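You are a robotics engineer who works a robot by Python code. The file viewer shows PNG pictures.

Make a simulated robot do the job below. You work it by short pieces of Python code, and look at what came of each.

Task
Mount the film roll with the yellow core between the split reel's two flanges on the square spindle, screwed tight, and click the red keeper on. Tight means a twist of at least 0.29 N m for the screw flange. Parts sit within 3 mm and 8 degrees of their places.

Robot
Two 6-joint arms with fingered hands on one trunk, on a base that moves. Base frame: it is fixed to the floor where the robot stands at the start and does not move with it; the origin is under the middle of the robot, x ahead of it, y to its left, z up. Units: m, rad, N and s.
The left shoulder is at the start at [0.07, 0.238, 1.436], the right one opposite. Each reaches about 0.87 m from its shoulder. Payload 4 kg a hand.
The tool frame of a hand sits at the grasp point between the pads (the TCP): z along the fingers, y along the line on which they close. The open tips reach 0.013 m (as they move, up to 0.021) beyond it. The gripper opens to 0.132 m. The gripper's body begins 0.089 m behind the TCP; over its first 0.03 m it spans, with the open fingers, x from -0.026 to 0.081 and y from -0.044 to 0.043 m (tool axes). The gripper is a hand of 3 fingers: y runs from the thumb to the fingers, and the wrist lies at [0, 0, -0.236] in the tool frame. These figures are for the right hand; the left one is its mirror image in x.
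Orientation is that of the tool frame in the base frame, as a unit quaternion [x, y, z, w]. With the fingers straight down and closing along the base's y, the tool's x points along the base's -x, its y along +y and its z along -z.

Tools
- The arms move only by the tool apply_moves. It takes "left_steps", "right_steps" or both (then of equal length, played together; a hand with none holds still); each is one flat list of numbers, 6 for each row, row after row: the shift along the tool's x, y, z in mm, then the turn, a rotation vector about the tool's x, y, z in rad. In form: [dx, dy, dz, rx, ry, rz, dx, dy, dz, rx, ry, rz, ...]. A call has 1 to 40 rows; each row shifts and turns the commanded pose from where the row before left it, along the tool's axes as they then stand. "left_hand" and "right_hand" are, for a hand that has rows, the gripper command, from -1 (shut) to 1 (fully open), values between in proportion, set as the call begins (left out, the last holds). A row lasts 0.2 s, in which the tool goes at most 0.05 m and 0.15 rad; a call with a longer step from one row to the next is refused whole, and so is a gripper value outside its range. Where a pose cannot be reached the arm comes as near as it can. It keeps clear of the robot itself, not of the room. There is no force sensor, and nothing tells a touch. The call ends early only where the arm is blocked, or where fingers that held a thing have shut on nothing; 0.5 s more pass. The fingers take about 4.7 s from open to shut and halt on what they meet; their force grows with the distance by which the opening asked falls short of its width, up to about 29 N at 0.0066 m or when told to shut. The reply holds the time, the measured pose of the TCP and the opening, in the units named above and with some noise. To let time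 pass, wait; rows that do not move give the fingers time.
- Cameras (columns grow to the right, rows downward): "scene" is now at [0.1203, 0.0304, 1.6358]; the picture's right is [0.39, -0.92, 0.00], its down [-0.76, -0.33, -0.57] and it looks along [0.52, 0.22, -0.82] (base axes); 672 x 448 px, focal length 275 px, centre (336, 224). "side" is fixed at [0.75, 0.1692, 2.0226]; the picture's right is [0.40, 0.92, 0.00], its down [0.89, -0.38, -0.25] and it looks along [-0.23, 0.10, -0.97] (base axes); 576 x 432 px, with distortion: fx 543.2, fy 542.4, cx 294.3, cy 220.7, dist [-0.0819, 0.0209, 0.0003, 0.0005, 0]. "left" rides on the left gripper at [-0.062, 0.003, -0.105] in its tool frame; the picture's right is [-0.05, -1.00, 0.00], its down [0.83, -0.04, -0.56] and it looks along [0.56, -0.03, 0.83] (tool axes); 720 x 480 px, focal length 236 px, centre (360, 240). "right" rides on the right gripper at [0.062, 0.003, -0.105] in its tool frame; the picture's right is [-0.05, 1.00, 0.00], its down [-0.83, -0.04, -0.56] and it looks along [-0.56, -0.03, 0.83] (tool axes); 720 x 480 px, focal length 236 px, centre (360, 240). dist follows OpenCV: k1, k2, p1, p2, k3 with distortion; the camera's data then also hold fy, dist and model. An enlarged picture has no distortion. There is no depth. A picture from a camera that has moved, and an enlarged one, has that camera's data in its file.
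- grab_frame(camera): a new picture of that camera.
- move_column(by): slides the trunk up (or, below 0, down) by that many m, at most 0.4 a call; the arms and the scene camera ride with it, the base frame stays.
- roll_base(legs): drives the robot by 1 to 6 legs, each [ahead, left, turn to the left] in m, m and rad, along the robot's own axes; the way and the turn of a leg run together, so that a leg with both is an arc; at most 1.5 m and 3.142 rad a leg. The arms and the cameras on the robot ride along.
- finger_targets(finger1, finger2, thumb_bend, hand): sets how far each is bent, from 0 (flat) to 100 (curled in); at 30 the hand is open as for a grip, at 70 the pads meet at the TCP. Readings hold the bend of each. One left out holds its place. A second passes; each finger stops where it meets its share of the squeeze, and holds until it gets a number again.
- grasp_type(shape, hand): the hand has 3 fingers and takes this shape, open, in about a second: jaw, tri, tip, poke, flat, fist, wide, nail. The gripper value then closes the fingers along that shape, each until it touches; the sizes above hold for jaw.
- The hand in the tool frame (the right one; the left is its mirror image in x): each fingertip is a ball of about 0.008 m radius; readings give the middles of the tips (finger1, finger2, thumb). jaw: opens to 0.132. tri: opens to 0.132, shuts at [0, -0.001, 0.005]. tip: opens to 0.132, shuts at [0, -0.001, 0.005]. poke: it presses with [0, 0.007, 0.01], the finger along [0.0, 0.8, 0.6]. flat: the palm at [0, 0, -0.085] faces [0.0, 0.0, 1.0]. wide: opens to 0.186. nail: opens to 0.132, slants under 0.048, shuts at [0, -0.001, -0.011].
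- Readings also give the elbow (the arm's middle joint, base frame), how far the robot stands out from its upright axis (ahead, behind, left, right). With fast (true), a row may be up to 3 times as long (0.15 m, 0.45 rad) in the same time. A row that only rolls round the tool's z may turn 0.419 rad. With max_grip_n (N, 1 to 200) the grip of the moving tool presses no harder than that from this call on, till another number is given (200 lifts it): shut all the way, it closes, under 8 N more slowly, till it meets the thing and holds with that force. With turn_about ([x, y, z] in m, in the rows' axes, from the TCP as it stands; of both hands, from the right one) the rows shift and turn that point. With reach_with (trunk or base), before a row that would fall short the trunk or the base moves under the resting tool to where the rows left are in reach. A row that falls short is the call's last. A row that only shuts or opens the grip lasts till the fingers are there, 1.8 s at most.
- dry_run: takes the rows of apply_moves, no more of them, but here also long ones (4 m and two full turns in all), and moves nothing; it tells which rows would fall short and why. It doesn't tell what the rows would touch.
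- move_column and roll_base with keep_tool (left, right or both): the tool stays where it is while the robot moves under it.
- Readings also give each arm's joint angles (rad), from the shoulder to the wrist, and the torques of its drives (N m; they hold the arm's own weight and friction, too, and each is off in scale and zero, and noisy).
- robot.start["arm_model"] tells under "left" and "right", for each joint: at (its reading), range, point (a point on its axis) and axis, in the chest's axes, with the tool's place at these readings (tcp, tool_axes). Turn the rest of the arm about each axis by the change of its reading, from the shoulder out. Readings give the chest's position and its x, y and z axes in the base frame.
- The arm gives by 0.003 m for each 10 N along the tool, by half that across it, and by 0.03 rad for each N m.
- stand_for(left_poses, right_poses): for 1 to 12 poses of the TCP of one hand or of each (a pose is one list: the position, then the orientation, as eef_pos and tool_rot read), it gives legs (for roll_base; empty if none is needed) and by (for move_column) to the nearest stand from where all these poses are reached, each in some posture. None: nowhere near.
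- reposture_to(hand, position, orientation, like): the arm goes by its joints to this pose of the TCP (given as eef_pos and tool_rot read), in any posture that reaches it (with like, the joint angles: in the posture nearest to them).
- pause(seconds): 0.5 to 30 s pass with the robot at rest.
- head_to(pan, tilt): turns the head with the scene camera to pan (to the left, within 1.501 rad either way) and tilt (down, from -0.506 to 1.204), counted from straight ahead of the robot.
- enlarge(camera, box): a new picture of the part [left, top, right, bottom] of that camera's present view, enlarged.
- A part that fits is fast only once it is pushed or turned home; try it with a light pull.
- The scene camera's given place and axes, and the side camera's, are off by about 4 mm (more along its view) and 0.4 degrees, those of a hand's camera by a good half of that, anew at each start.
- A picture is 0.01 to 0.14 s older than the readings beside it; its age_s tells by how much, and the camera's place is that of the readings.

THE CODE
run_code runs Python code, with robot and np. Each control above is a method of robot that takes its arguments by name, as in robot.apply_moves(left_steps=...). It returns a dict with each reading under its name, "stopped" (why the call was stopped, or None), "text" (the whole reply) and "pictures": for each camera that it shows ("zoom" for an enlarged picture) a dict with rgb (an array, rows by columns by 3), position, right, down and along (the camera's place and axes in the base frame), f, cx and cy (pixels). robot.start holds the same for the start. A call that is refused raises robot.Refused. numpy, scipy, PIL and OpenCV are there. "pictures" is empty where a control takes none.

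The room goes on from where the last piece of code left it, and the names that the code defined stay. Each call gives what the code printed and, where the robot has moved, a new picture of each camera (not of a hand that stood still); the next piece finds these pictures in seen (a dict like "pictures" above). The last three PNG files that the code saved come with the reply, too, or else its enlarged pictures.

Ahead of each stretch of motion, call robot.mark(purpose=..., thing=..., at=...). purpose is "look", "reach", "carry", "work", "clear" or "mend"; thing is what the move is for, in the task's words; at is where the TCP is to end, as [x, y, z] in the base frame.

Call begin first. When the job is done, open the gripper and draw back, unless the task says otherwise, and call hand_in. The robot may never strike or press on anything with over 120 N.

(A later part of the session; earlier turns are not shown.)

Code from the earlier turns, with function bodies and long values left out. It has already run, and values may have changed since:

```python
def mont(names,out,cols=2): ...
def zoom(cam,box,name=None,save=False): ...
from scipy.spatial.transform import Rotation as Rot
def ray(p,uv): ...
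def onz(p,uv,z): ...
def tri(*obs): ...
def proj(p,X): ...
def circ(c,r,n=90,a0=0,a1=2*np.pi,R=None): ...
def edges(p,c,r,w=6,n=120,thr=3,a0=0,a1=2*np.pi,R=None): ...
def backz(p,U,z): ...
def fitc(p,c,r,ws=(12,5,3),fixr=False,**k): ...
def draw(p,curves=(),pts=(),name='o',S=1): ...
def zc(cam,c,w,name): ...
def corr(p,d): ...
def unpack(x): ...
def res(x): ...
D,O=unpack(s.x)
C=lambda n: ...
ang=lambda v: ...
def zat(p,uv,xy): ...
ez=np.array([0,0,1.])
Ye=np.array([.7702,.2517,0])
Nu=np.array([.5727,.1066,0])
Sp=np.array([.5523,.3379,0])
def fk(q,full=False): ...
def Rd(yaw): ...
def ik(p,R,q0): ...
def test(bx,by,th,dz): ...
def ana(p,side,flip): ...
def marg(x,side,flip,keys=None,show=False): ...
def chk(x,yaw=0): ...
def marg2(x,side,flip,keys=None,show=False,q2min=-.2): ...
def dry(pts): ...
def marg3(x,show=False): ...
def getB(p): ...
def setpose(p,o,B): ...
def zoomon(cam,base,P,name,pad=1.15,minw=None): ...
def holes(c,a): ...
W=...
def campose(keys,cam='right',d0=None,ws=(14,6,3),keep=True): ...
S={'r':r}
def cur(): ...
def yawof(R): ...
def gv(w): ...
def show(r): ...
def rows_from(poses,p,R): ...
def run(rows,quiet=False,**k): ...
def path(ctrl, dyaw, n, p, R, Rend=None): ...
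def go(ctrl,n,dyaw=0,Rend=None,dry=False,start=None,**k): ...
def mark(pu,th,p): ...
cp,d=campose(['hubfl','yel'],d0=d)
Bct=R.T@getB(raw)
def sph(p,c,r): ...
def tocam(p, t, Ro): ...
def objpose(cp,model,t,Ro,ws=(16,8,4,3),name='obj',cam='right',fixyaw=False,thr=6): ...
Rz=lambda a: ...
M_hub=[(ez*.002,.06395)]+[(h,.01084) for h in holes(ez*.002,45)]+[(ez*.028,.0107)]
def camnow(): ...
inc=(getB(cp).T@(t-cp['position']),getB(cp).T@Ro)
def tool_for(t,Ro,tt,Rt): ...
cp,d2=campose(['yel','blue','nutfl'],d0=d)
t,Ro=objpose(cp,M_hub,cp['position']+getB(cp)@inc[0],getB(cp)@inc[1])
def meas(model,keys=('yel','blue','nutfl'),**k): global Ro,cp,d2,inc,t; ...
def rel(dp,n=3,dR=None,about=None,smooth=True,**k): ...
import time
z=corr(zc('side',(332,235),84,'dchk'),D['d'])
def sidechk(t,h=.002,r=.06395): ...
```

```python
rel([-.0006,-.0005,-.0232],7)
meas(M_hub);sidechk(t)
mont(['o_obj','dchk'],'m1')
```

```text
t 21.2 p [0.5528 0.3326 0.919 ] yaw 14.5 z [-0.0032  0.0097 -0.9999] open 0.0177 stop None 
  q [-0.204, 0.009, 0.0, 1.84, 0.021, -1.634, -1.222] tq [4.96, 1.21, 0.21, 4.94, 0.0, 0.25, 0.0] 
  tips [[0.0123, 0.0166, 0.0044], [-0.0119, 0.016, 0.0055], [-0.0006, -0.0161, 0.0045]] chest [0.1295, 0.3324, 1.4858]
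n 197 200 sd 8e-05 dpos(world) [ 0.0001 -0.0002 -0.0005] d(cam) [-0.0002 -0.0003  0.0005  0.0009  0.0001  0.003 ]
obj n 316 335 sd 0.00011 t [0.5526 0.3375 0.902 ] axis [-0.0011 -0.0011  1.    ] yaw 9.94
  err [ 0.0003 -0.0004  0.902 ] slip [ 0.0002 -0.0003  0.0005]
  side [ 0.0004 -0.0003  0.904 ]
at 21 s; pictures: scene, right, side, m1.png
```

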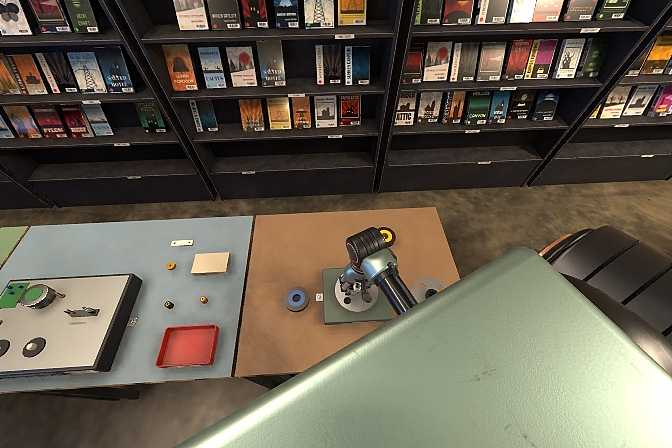

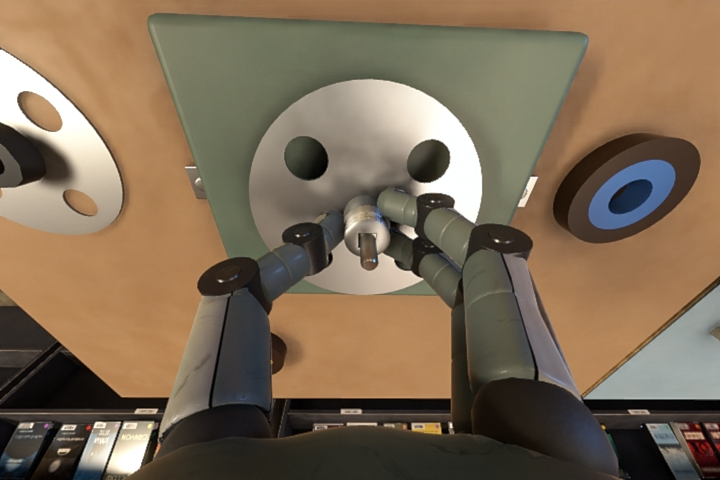

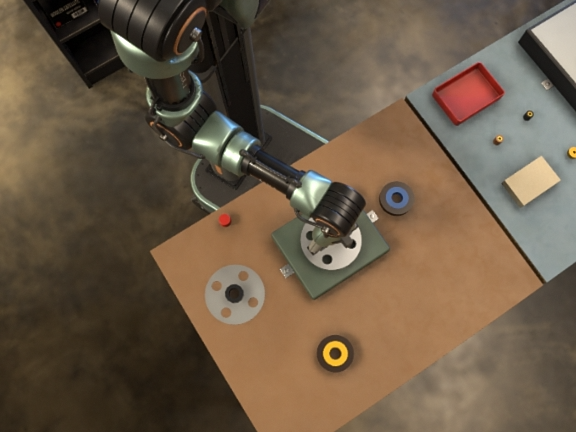

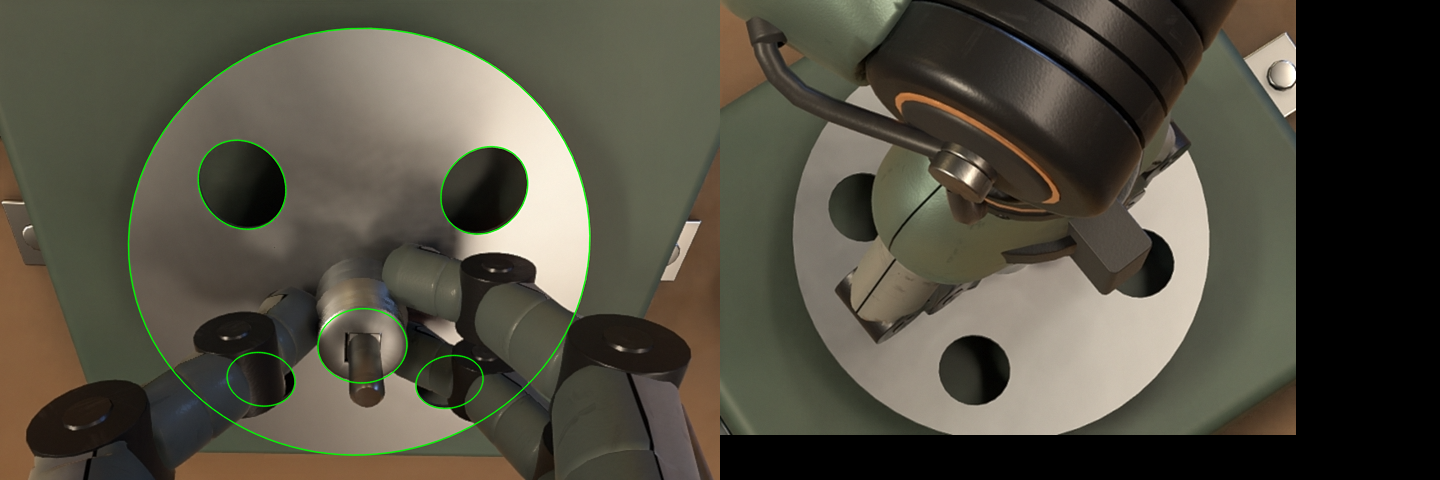

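```python
Rg=Rd(14.5);pg=Ye+ez*.8745-Rg[:,1]*.001
p,R=cur()
poses=path([p+ez*.11,np.r_[p[:2]*.8+pg[:2]*.2,1.0],pg+ez*.11,pg+ez*.028],0,15,p,R,Rg)
rows=rows_from(poses,p,R)
print(np.array([a for a,b in poses])[:8]-p);print(robot.dry_run(right_steps=rows+[0,0,28,0,0,0])['text'])
mark('clear','lower flange of the split reel',p+ez*.05)
run([0]*12,right_hand=gv(.045),quiet=True);print(S['r']['right_opening'])
mark('reach','film roll with the yellow core',pg)
run(rows,right_hand=gv(.098))
del W['hubfl']
cp,d2=campose(['yel'],d0=d)
```

```text
[[ 0.     -0.      0.0055]
 [ 0.0007 -0.0002  0.0195]
 [ 0.0032 -0.0012  0.0374]
 [ 0.0095 -0.0036  0.0546]
 [ 0.0219 -0.0082  0.0676]
 [ 0.0415 -0.0156  0.0746]
 [ 0.0686 -0.0258  0.0752]
 [ 0.1011 -0.038   0.0699]]
every row is in reach
right fingertips at the last pose, as now bent (base frame): [[0.755, 0.266, 0.868], [0.779, 0.271, 0.868], [0.775, 0.237, 0.869]]
0.0431
t 26.4 p [0.7732 0.2509 0.9011] yaw 14.5 z [-0.0042  0.0015 -1.    ] open 0.0964 stop None 
  q [0.291, 0.403, 0.0, 1.1, 0.393, -1.428, -1.405] tq [10.71, 7.52, 0.14, 5.49, -0.12, -0.08, 0.06] 
  tips [[0.0123, 0.0575, 0.0061], [-0.0117, 0.0568, 0.0051], [-0.0001, -0.0587, 0.0035]] chest [0.1313, 0.3328, 1.4854]
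n 120 120 sd 4e-05 dpos(world) [ 0.0005  0.0018 -0.0012] d(cam) [ 0.0017  0.0001  0.0015  0.0014 -0.0035  0.0043]
at 26 s; pictures: scene, right, side, 131_zoom.png
```

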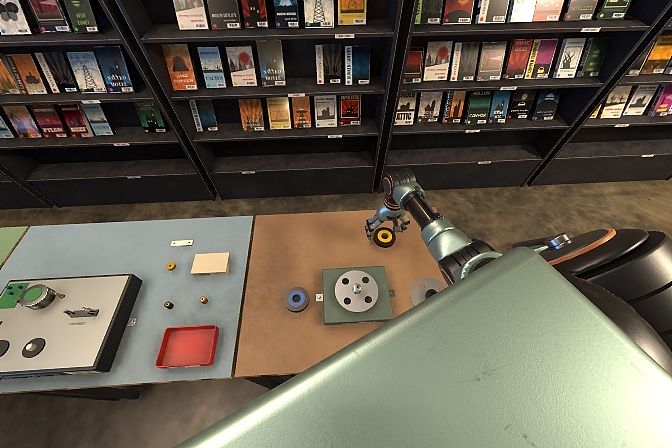

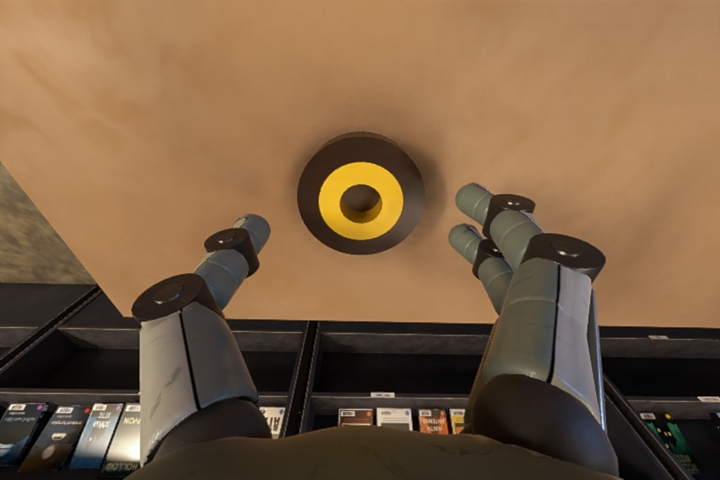

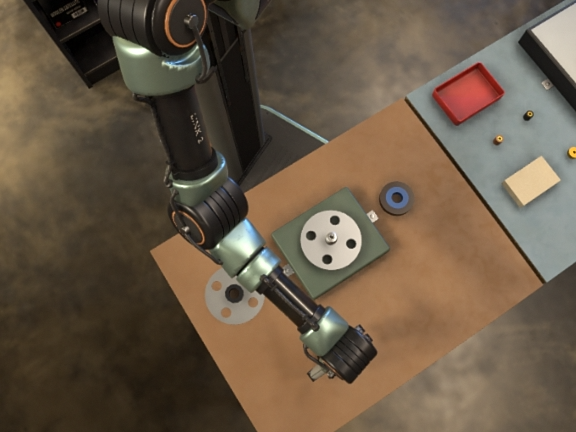

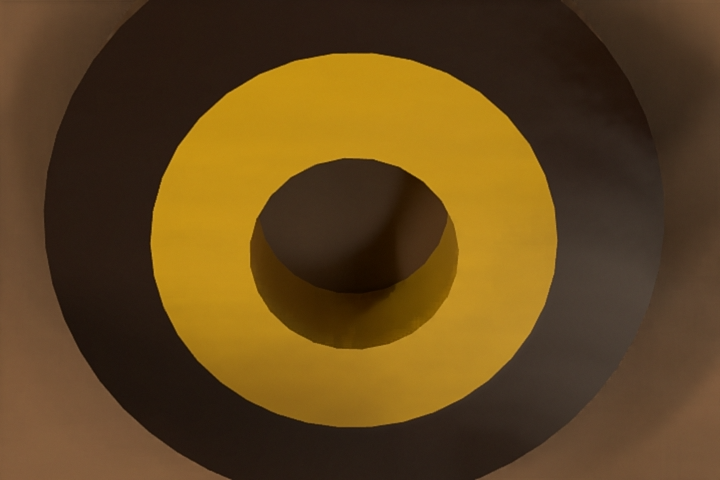

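```python
d=np.array([.0005,-.0002,.0003,.0008,-.0012,.003])
Bct2=Bct@Rot.from_rotvec(d[3:]).as_matrix();oct2=np.array([.062,.003,-.105])+Bct@d[:3]
def tcpw(cp):
    R=getB(cp)@Bct2.T;return cp['position']-R@oct2,R
M_roll=[(ez*.016,.03793),(ez*.016,.025),(ez*.016,.01283)]
cp=camnow();t,Ro=objpose(cp,M_roll,Ye+ez*.86,np.eye(3),fixyaw=True)
pw,Rw=tcpw(cp);print(pw,Rw.T@(t-pw))
dp=t+ez*.0148-Rg[:,1]*.001-pw;print(dp)
rel(dp,5,right_hand=gv(.09))
run([0]*6,right_hand=-1,max_grip_n=12)
cp=camnow();t,Ro=objpose(cp,M_roll,t,np.eye(3),fixyaw=True);pw,Rw=tcpw(cp);print(pw,Rw.T@(t-pw))
inc=(getB(cp).T@(t-cp['position']),getB(cp).T@Ro)
mont(['o_obj'],'m1',1)
```

```text
obj n 360 360 sd 5e-05 t [0.7695 0.2507 0.8609] axis [ 0.0025 -0.0029  1.    ] yaw 0.00
[0.7711 0.2501 0.9011] [0.0012 0.0007 0.0403]
[-0.0013 -0.0004 -0.0255]
t 27.7 p [0.7696 0.2529 0.8776] yaw 14.5 z [-0.0022  0.0017 -1.    ] open 0.0887 stop None 
  q [0.314, 0.375, 0.0, 0.993, 0.37, -1.346, -1.431] tq [10.52, 6.59, 0.27, 5.29, -0.18, 0.08, 0.02] 
  tips [[0.0124, 0.0516, 0.0055], [-0.0112, 0.0522, 0.0046], [-0.0001, -0.0539, 0.0042]] chest [0.1313, 0.3327, 1.4854]
t 29.5 p [0.7707 0.2508 0.8762] yaw 14.5 z [-0.0042  0.0015 -1.    ] open 0.068 stop None 
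  q [0.312, 0.375, 0.0, 0.995, 0.37, -1.346, -1.431] tq [11.37, 6.97, 0.11, 5.34, -0.07, 0.0, 0.0] 
  tips [[0.0114, 0.0391, 0.0043], [-0.0124, 0.0407, 0.0047], [0.0003, -0.0442, 0.0041]] chest [0.1315, 0.3327, 1.4854]
obj n 355 355 sd 6e-05 t [0.7709 0.2509 0.8604] axis [0.0021 0.0008 1.    ] yaw -0.00
[0.7697 0.2513 0.8751] [-0.0011 -0.0008  0.0147]
at 30 s; pictures: scene, right, side, m1.png
```

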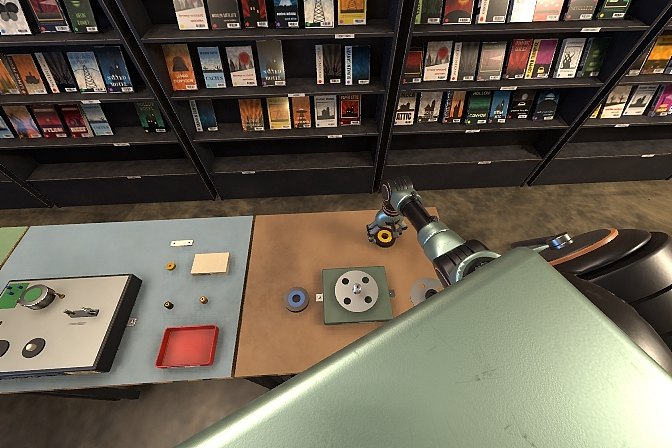

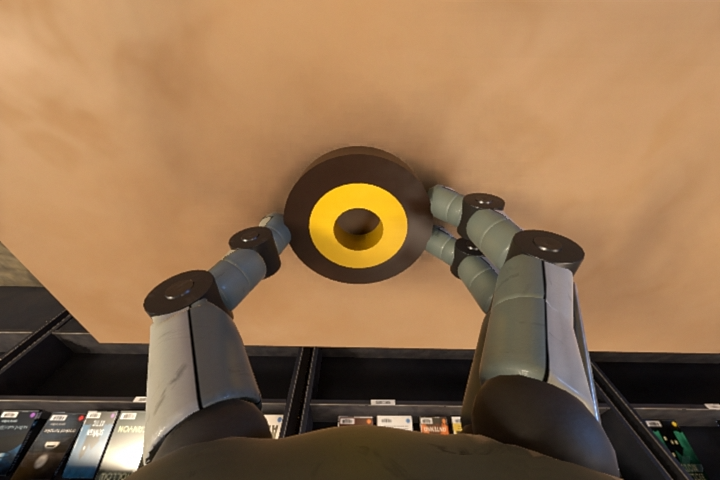

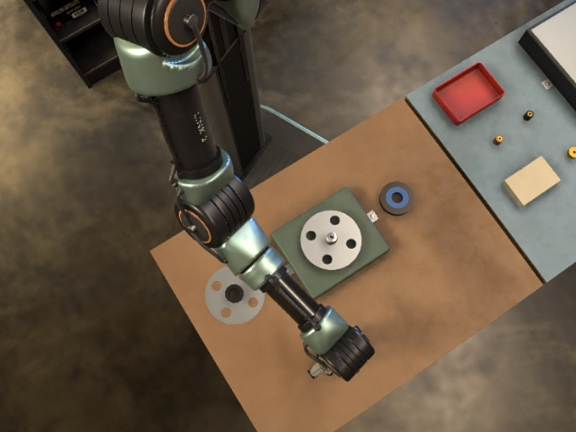

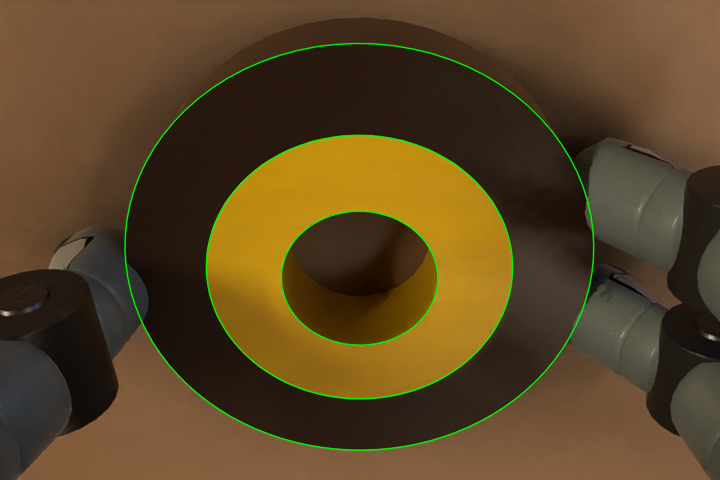

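```python
del W['yel']
pt,Rt=tool_for(t,np.eye(3),Sp+ez*.955,np.eye(3));p,R=cur()
mark('carry','film roll with the yellow core',pt-ez*.051)
go([np.r_[p[:2],.99],np.r_[pt[:2],1.04],pt+ez*.02,pt],14)
W['low']=[(Sp+ez*.904,.06395)]
meas(M_roll,keys=('blue','nutfl'),fixyaw=True)
tl,Rl=objpose(cp,M_hub[:5],Sp+ez*.902,Rz(9.9),name='low');print(tl-Sp,t-tl)
mont(['o_obj','o_low'],'m1')
```

```text
t 32.6 p [0.5512 0.3378 0.9714] yaw 14.5 z [-0.0042  0.0015 -1.    ] open 0.0679 stop None 
  q [-0.197, -0.019, 0.0, 2.0, -0.016, -1.805, -1.232] tq [4.63, -0.02, 0.24, 6.37, -0.18, 0.05, -0.04] 
  tips [[0.0114, 0.0391, 0.0043], [-0.0115, 0.0406, 0.0051], [0.0003, -0.0442, 0.0041]] chest [0.1302, 0.3327, 1.4855]
n 220 220 sd 6e-05 dpos(world) [ 0.0005  0.0009 -0.0002] d(cam) [ 0.0008  0.0005  0.0005  0.0024 -0.0013  0.0033]
obj n 336 336 sd 7e-05 t [0.551  0.3367 0.9562] axis [0.0053 0.001  1.    ] yaw -0.00
  err [-0.0013 -0.0012  0.9562] slip [ 0.     -0.0001 -0.0001]
low n 199 230 sd 0.00011 t [0.5526 0.3375 0.9009] axis [0.0415 0.0072 0.9991] yaw 9.95
[ 0.0003 -0.0004  0.9009] [-0.0016 -0.0008  0.0553]
at 33 s; pictures: scene, right, side, m1.png
```

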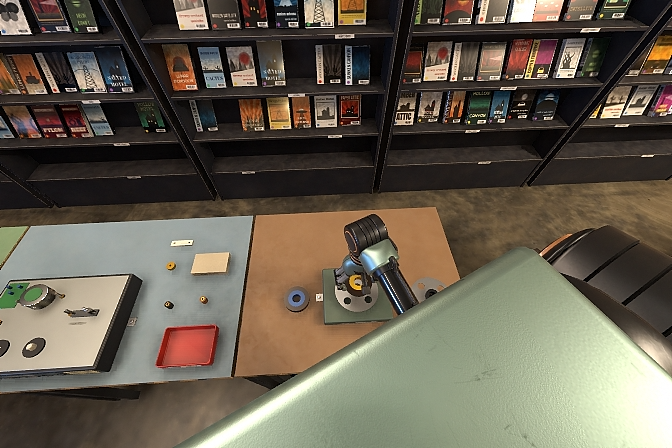

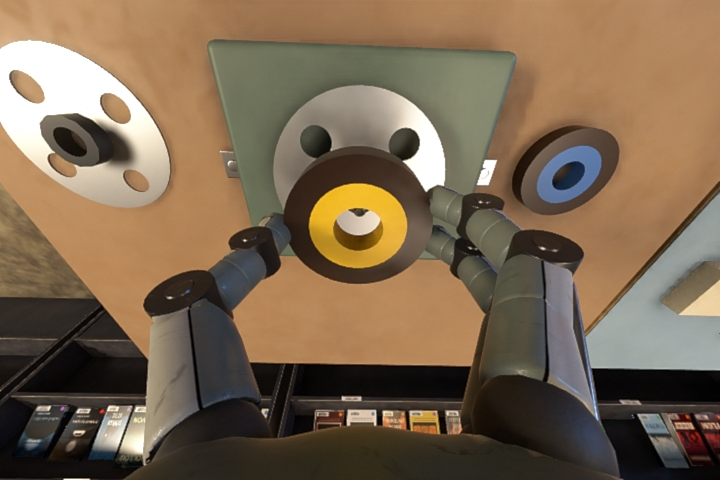

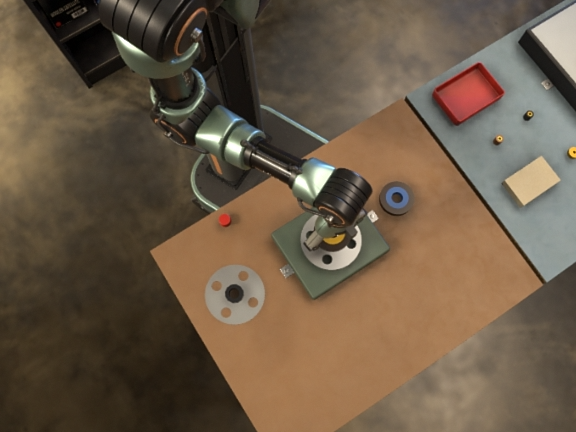

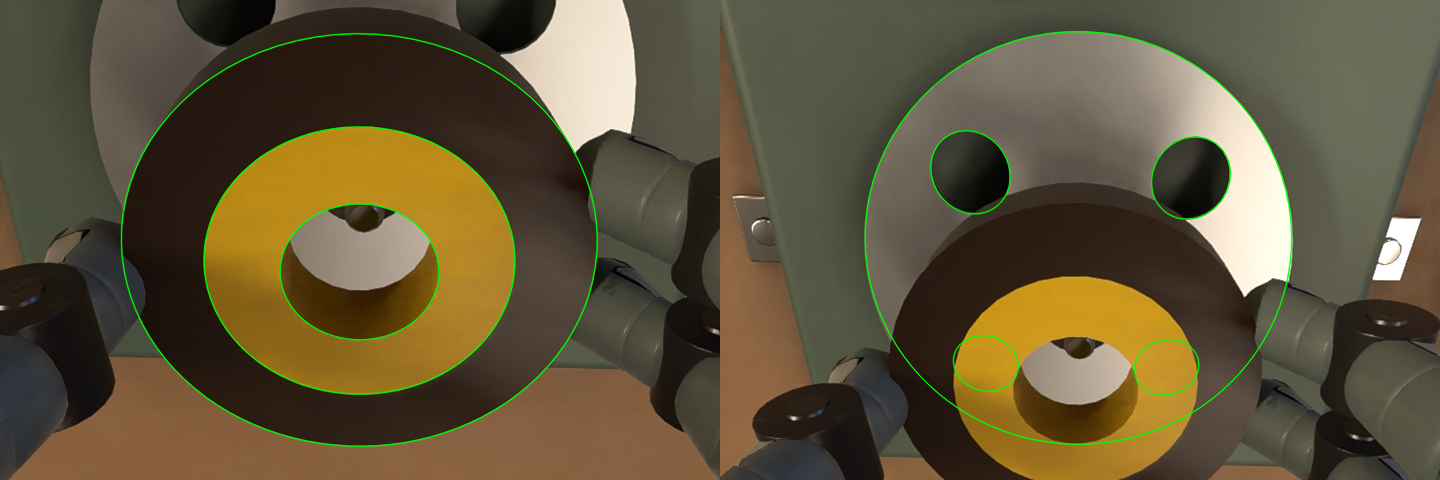

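```python
Hc=Sp+np.array([.0002,-.0003,0])
rel([.0013,.0007,.933-t[2]],5)
meas(M_roll,keys=('blue','nutfl','low'),fixyaw=True);e=Hc-t;print(e)
mont(['o_obj','o_low'],'m1')
```

```text
t 34.1 p [0.5502 0.3393 0.946 ] yaw 14.5 z [-0.004  -0.0005 -1.    ] open 0.0679 stop None 
  q [-0.199, -0.024, 0.0, 1.923, -0.023, -1.726, -1.232] tq [5.31, -0.04, 0.02, 6.05, -0.13, -0.01, 0.0] 
  tips [[0.0114, 0.0391, 0.0043], [-0.0115, 0.0406, 0.0051], [0.0003, -0.0442, 0.0041]] chest [0.1302, 0.3327, 1.4855]
n 265 270 sd 0.00014 dpos(world) [-0.0013  0.001   0.0002] d(cam) [ 0.0012 -0.0008 -0.0007 -0.0004 -0.0027  0.0027]
obj n 346 346 sd 6e-05 t [0.5514 0.3396 0.9316] axis [0.0048 0.003  1.    ] yaw -0.04
  err [-0.0009  0.0017  0.9316] slip [-0. -0.  0.]
[ 0.0011 -0.002  -0.9316]
at 34 s; pictures: scene, right, side, m1.png
```

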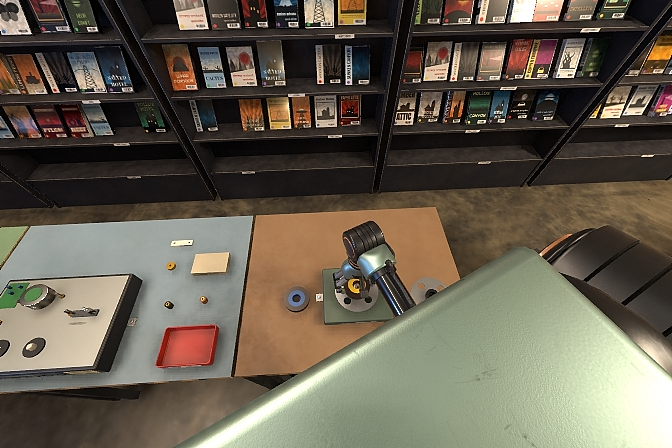

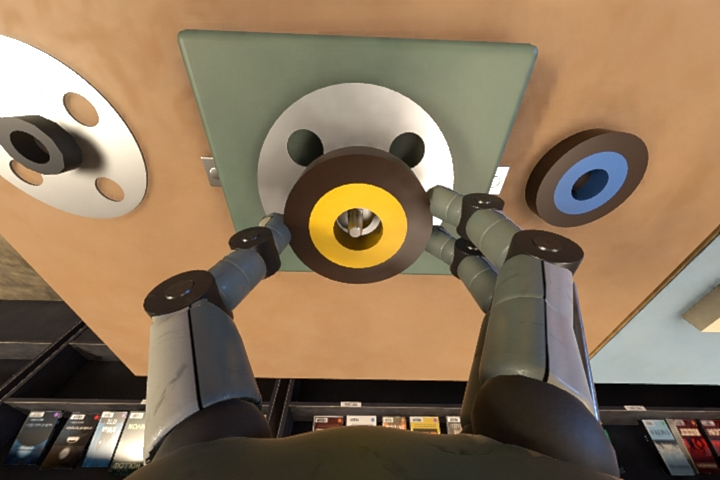

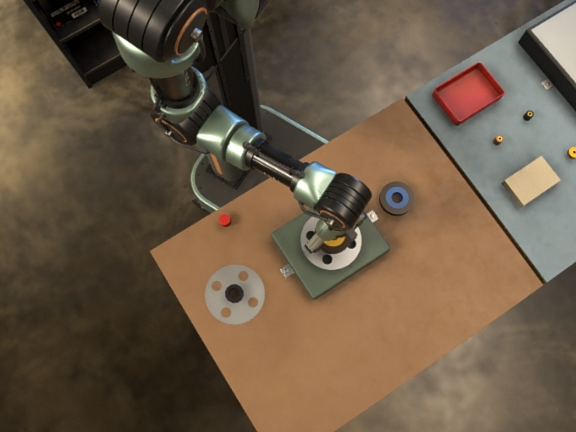

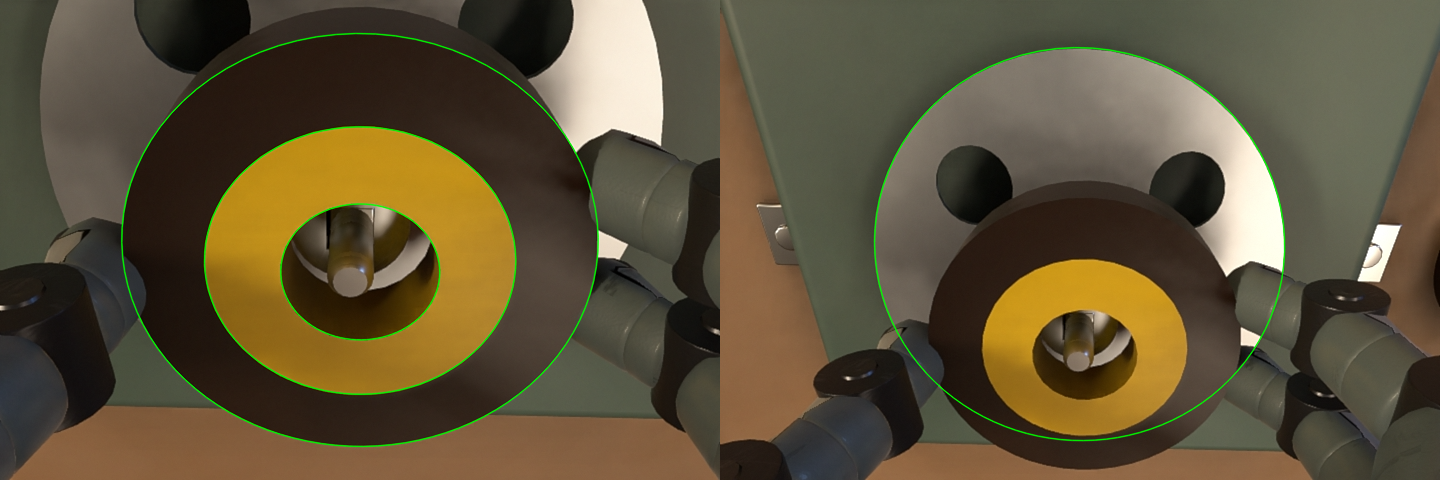

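```python
meas(M_roll,keys=('blue','nutfl'),fixyaw=True)
tl,Rl=objpose(cp,M_hub[:5],Sp+ez*.902,Rz(9.9),name='low');print(tl-Sp)
sidechk(Sp+ez*.902)
z=setpose(zc('right',(356,220),120,'tip'),cp['position'],getB(cp));print('tip',fitc(z,Sp+ez*.9492,.0027,ws=(6,4,3))[:2],'hubtop',fitc(z,Sp+ez*.930,.0107,ws=(8,5,3),fixr=True,a0=-1,a1=1.4)[0])
draw(z,[circ(Sp+ez*.9492,.0027),circ(Sp+ez*.93,.0107),circ(t,.01283)],name='o',S=2);mont(['o'],'m1',1)
```

```text
n 198 198 sd 6e-05 dpos(world) [-0.001   0.0006  0.0002] d(cam) [ 0.0008 -0.0006 -0.0006  0.0006 -0.0014  0.0029]
obj n 348 348 sd 7e-05 t [0.5516 0.3393 0.9316] axis [0.0056 0.0017 1.    ] yaw -0.01
  err [-0.0007  0.0014  0.9316] slip [ 0.  0. -0.]
low n 184 208 sd 0.00011 t [0.5526 0.3376 0.901 ] axis [0.0337 0.0121 0.9994] yaw 9.92
[ 0.0003 -0.0003  0.901 ]
  side [ 0.0004 -0.0003  0.904 ]
tip (array([0.5522, 0.3378, 0.9492]), np.float64(0.00275615459563994)) hubtop [0.5525 0.3375 0.93  ]
at 34 s; pictures: m1.png
```

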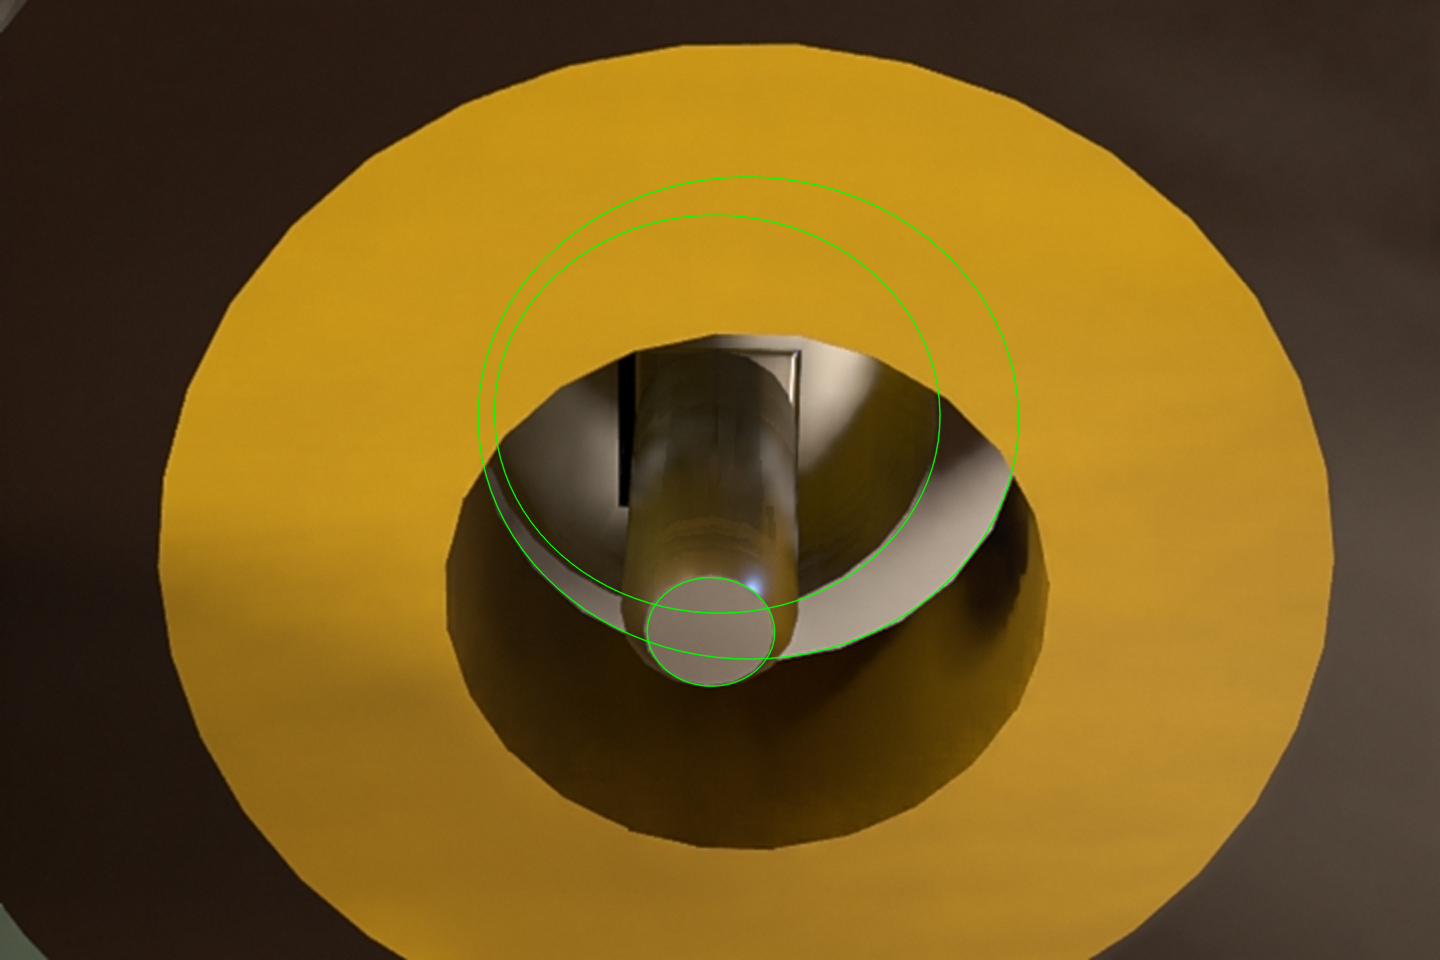

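```python
Hc=np.array([.5525,.3375,0])
p,R=cur()
run(rows_from([(p+[.0008,-.0015,-.0005],R),(p+[.0008,-.0015,-.003],R),(p+[.0008,-.0015,-.007],R)],p,R))
meas(M_roll,keys=('blue','nutfl'),fixyaw=True);e=Hc-t;print(e)
if np.linalg.norm(e[:2])<.0012:
    rel([e[0]*.7,e[1]*.7,.914-t[2]],4)
    meas(M_roll,keys=('blue','nutfl'),fixyaw=True);e=Hc-t;print(e)
mont(['o_obj'],'m1',1)
```

```text
t 35.1 p [0.5535 0.337  0.9405] yaw 14.5 z [-0.0042  0.0015 -1.    ] open 0.0679 stop None 
  q [-0.199, -0.014, 0.0, 1.902, -0.01, -1.705, -1.229] tq [4.49, 1.05, 0.19, 6.33, -0.09, 0.05, -0.02] 
  tips [[0.0114, 0.0391, 0.0043], [-0.0115, 0.0406, 0.0051], [0.0003, -0.0442, 0.0041]] chest [0.1301, 0.3328, 1.4855]
n 194 194 sd 6e-05 dpos(world) [-0.0005 -0.0005  0.0003] d(cam) [-0.0004 -0.0003 -0.0005  0.0023 -0.0017  0.0014]
obj n 340 340 sd 6e-05 t [0.5531 0.3375 0.925 ] axis [0.006 0.002 1.   ] yaw -0.03
  err [ 0.0008 -0.0004  0.925 ] slip [-0. -0. -0.]
[-0.0006  0.     -0.925 ]
t 36.1 p [0.5523 0.3375 0.9291] yaw 14.5 z [-0.0042  0.0015 -1.    ] open 0.0679 stop None 
  q [-0.199, -0.012, 0.0, 1.868, -0.009, -1.669, -1.227] tq [4.66, 1.09, 0.21, 6.02, -0.08, 0.09, -0.01] 
  tips [[0.0114, 0.0391, 0.0043], [-0.0115, 0.0406, 0.0051], [0.0003, -0.0442, 0.0041]] chest [0.13, 0.3327, 1.4855]
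n 188 188 sd 6e-05 dpos(world) [-0.0013  0.      0.    ] d(cam) [ 0.0003 -0.0011 -0.0007  0.0023 -0.0001  0.0029]
obj n 338 338 sd 7e-05 t [0.5531 0.3372 0.9136] axis [0.0073 0.003  1.    ] yaw -0.02
  err [ 0.0008 -0.0007  0.9136] slip [-0. -0. -0.]
[-0.0006  0.0003 -0.9136]
at 36 s; pictures: scene, right, side, m1.png
```

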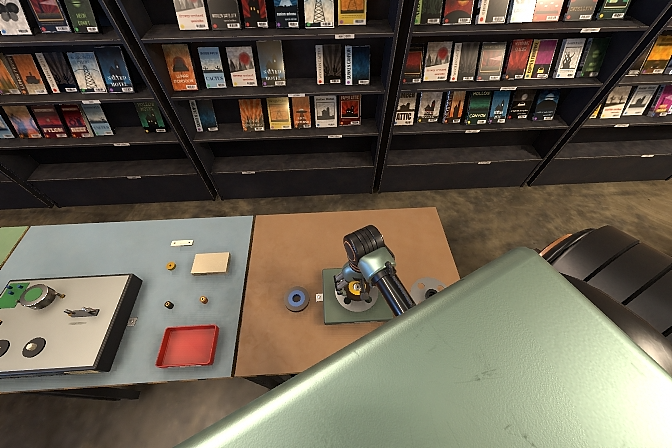

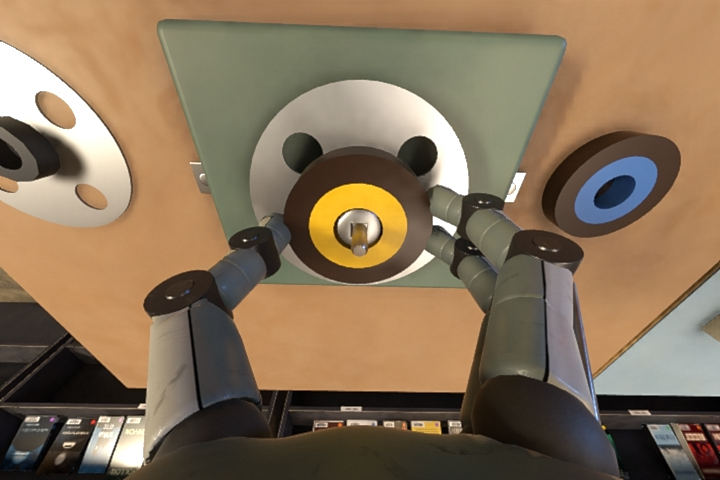

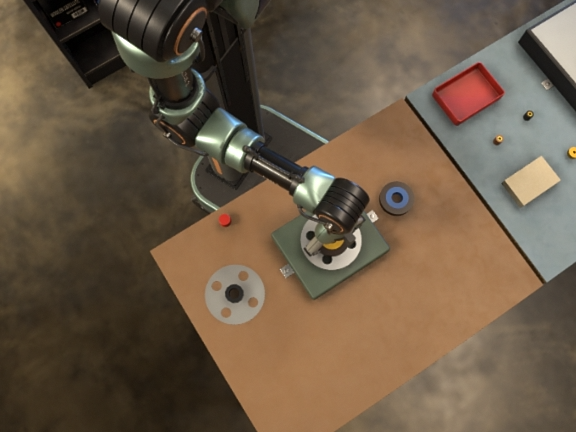

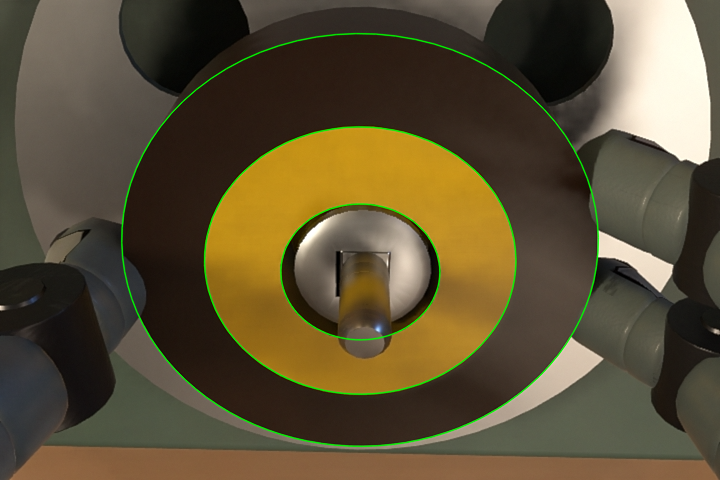

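```python
rel([-.0003,.0002,.9036-t[2]],4)
meas(M_roll,keys=('blue','nutfl'),fixyaw=True)
# nut's facets and the flange's holes, from the first side picture
z=C('d_nut');U=edges(z,Nu+ez*.876,.0197,4,n=240,thr=3);P=backz(z,U,.876)-Nu
a=np.arctan2(P[:,1],P[:,0]);rr=np.linalg.norm(P[:,:2],axis=1)
for N in (10,12):
    c=np.mean((rr-rr.mean())*np.exp(1j*N*a));print(N,abs(c),np.degrees(np.angle(c))/N,rr.mean())
for uv in [(1315-720,666-480),(1325-720,708-480),(1296-720,765-480),(1107-720,874-480),(1059-720,859-480),(1050-720,823-480)]:
    q=onz(C('r_nut'),uv,.876)-Nu;print(round(ang(q),1),round(np.linalg.norm(q[:2]),4))
for uv in [(347,92),(412,273),(227,344),(163,161)]:
    c,r_,U,sd_=fitc(z,onz(z,uv,.862),.0108);print(ang(c-Nu),r_,np.linalg.norm((c-Nu)[:2]))
mont(['o_obj'],'m1',1)
```

```text
t 37.2 p [0.5524 0.3386 0.9191] yaw 14.5 z [-0.0042  0.0015 -1.    ] open 0.0679 stop None 
  q [-0.201, -0.014, 0.0, 1.838, -0.01, -1.637, -1.227] tq [4.16, 1.16, 0.17, 6.17, -0.06, -0.01, 0.03] 
  tips [[0.0114, 0.0391, 0.0043], [-0.0115, 0.0406, 0.0051], [0.0003, -0.0442, 0.0041]] chest [0.1301, 0.3329, 1.4855]
n 182 182 sd 6e-05 dpos(world) [-0.0018 -0.0011  0.0005] d(cam) [-0.0007 -0.0013 -0.0015  0.0016 -0.0008  0.002 ]
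obj n 302 307 sd 7e-05 t [0.5526 0.3375 0.9041] axis [0.0038 0.0012 1.    ] yaw -0.02
  err [ 0.0003 -0.0004  0.9041] slip [0.     0.     0.0001]
10 3.239234908614542e-06 4.232136253240448 0.01951564225006762
12 0.0001323682306478996 -2.289268919983242 0.01951564225006762
147.5 0.0199
117.9 0.02
88.0 0.0198
-2.3 0.0199
-35.5 0.0201
-62.4 0.0199
132.69236589489472 0.010891938944308083 0.042932823806961604
42.667638876515525 0.010864438927146785 0.0429765686287365
-47.41212256774191 0.010886728790322606 0.042958852407671576
-137.27496266829868 0.010888517373043801 0.043038419192135614
at 37 s; pictures: scene, right, side, m1.png
```

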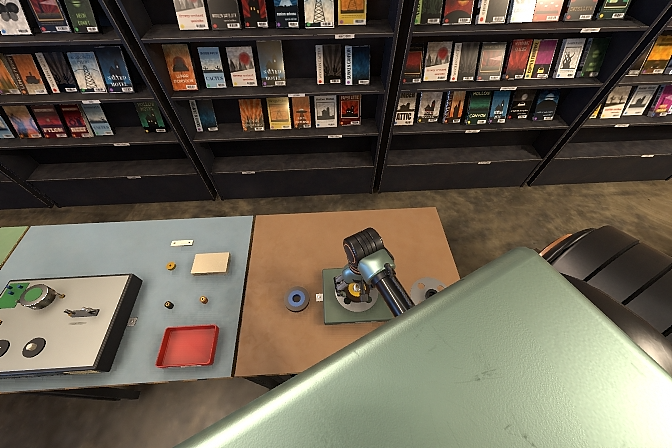

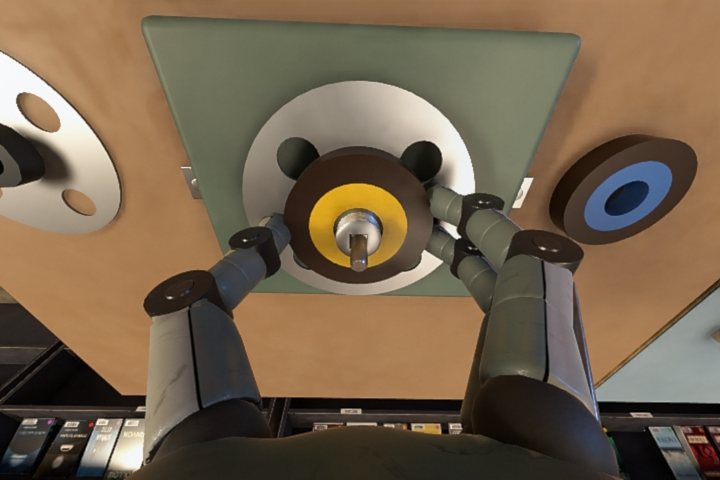

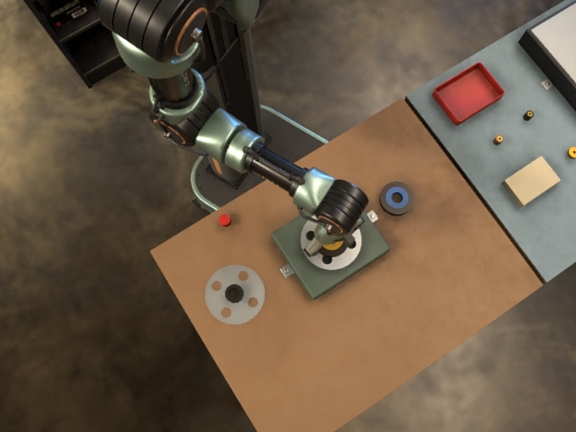

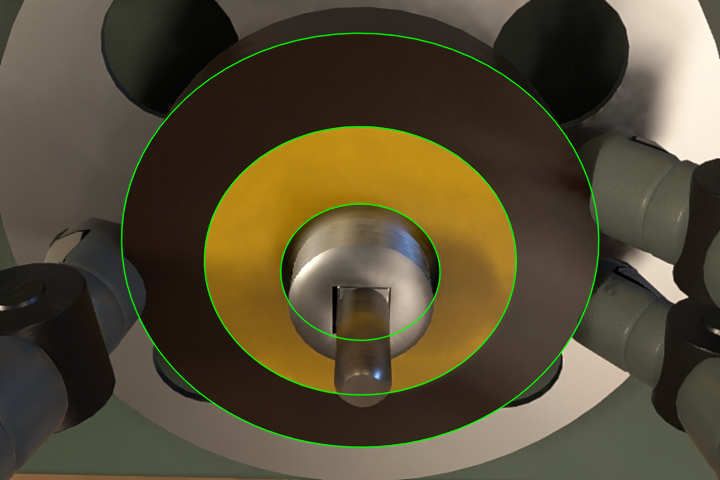

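```python
Rg=Rd(72.7);pg=Nu+ez*.8757-Rg[:,1]*.001
p,R=cur()
poses=path([p+ez*.10,np.r_[p[:2]*.8+pg[:2]*.2,1.0],pg+ez*.10,pg+ez*.026],72.7-yawof(R),15,p,R,Rg)
rows=rows_from(poses,p,R)
txt=robot.dry_run(right_steps=rows+[0,0,26,0,0,0])['text'];print(txt)
if txt.startswith('every'):
    mark('clear','film roll with the yellow core',p+ez*.05)
    run([0]*12,right_hand=gv(.094),quiet=True);print(S['r']['right_opening'])
    mark('reach','screw flange',pg)
    run(rows,right_hand=gv(.06))
    M_nut=[(ez*.002,.06395)]+[(h,.01087) for h in holes(ez*.002,0)]+[(ez*.016,.01125)]
    cp=camnow();t,Ro=objpose(cp,M_nut,Nu+ez*.86,Rz(42.7));pw,Rw=tcpw(cp);print(pw,Rw.T@(t-pw))
    mont(['o_obj'],'m1',1)
```

```text
every row is in reach
right fingertips at the last pose, as now bent (base frame): [[0.533, 0.106, 0.87], [0.54, 0.129, 0.871], [0.617, 0.093, 0.872]]
0.0929
t 42.3 p [0.5738 0.1046 0.9009] yaw 72.8 z [-0.0044 -0.0008 -1.    ] open 0.0594 stop None 
  q [-0.639, 0.843, 0.0, 1.831, 0.735, -1.119, -2.026] tq [0.41, 9.0, 0.11, 3.8, -0.21, 0.07, 0.03] 
  tips [[0.0118, 0.0388, 0.0054], [-0.0118, 0.0377, 0.0047], [0.0006, -0.0387, 0.0035]] chest [0.1317, 0.3316, 1.4851]
obj n 407 413 sd 9e-05 t [0.5712 0.1067 0.8601] axis [-0.0004 -0.0024  1.    ] yaw 42.57
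[0.5723 0.1042 0.9007] [-0.0021  0.0016  0.0406]
at 42 s; pictures: scene, right, side, m1.png
```

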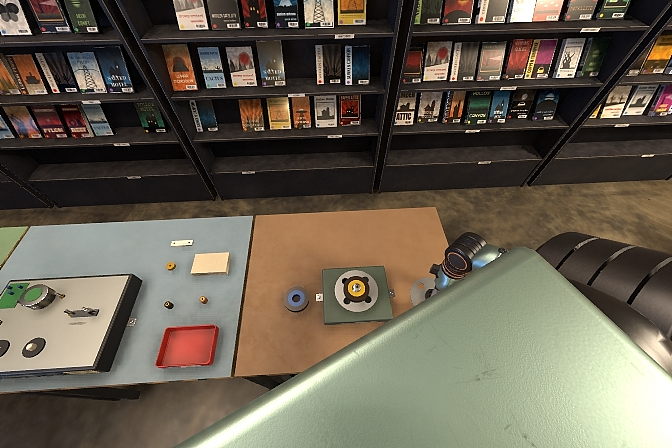

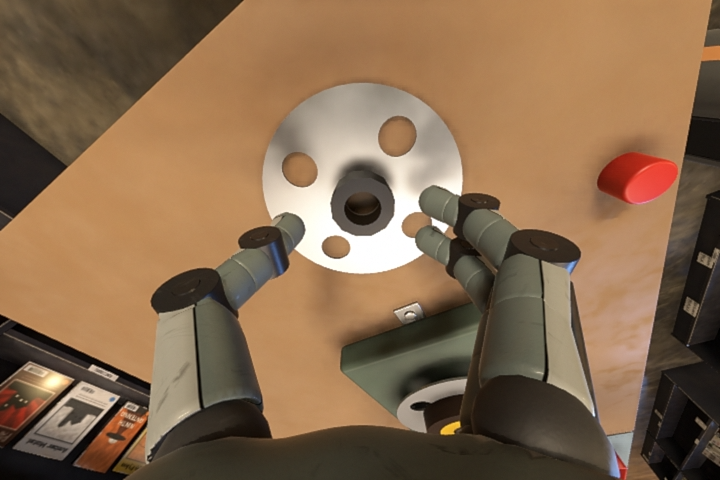

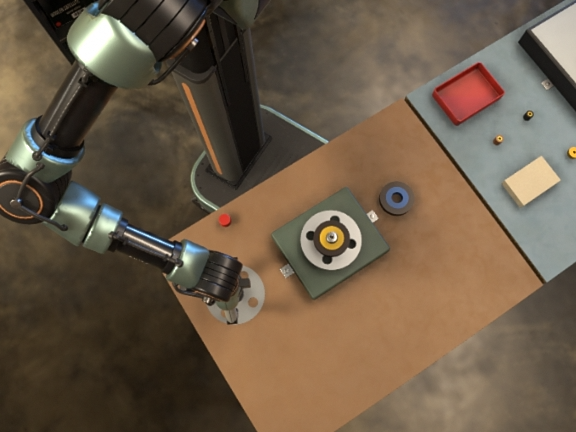

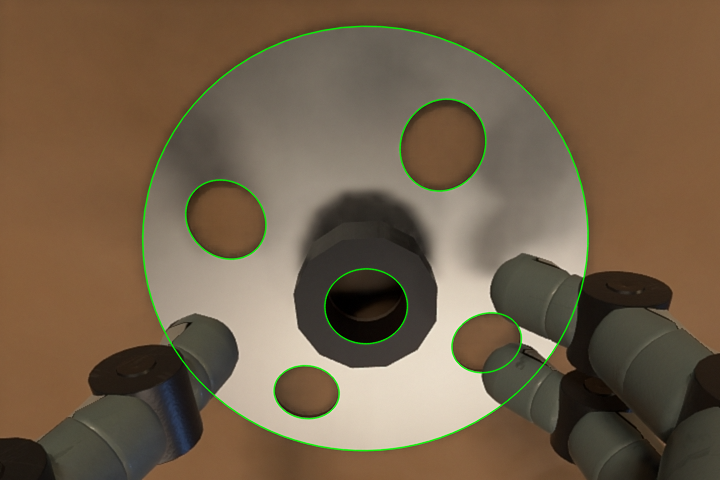

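```python
dp=t+ez*.016-Rg[:,1]*.0012-pw;dp[:2]*=.8;print(dp)
rel(dp,5,right_hand=gv(.052))
run([0]*6,right_hand=-1,max_grip_n=20)
cp=camnow();t,Ro=objpose(cp,M_nut,t,Rz(42.7));pw,Rw=tcpw(cp);print(pw,Rw.T@(t-pw),Rw.T@Ro[:,2])
inc=(getB(cp).T@(t-cp['position']),getB(cp).T@Ro)
mont(['o_obj'],'m1',1)
```

```text
[-0.      0.0017 -0.0246]
t 43.7 p [0.5745 0.1087 0.8766] yaw 72.8 z [-0.0044 -0.0008 -1.    ] open 0.0524 stop None 
  q [-0.578, 0.738, 0.0, 1.751, 0.677, -1.131, -2.108] tq [0.42, 8.29, 0.13, 3.63, -0.22, 0.1, -0.04] 
  tips [[0.013, 0.0329, 0.0054], [-0.0123, 0.0337, 0.0055], [0.0002, -0.0355, 0.0044]] chest [0.1318, 0.3316, 1.4851]
t 45.4 p [0.5744 0.1085 0.8763] yaw 72.8 z [-0.0044 -0.0008 -1.    ] open 0.0308 stop None 
  q [-0.578, 0.737, 0.0, 1.749, 0.675, -1.131, -2.11] tq [0.99, 8.14, 0.13, 3.93, -0.22, 0.09, 0.02] 
  tips [[0.0114, 0.0239, 0.0059], [-0.0125, 0.0216, 0.0049], [-0.0004, -0.0246, 0.0036]] chest [0.1318, 0.3316, 1.4851]
obj n 375 382 sd 0.0001 t [0.5717 0.107  0.8593] axis [ 0.0003 -0.0046  1.    ] yaw 42.63
[0.5729 0.1074 0.8757] [0.0007 0.0009 0.0163] [ 0.0061  0.0051 -1.    ]
at 45 s; pictures: scene, right, side, m1.png
```

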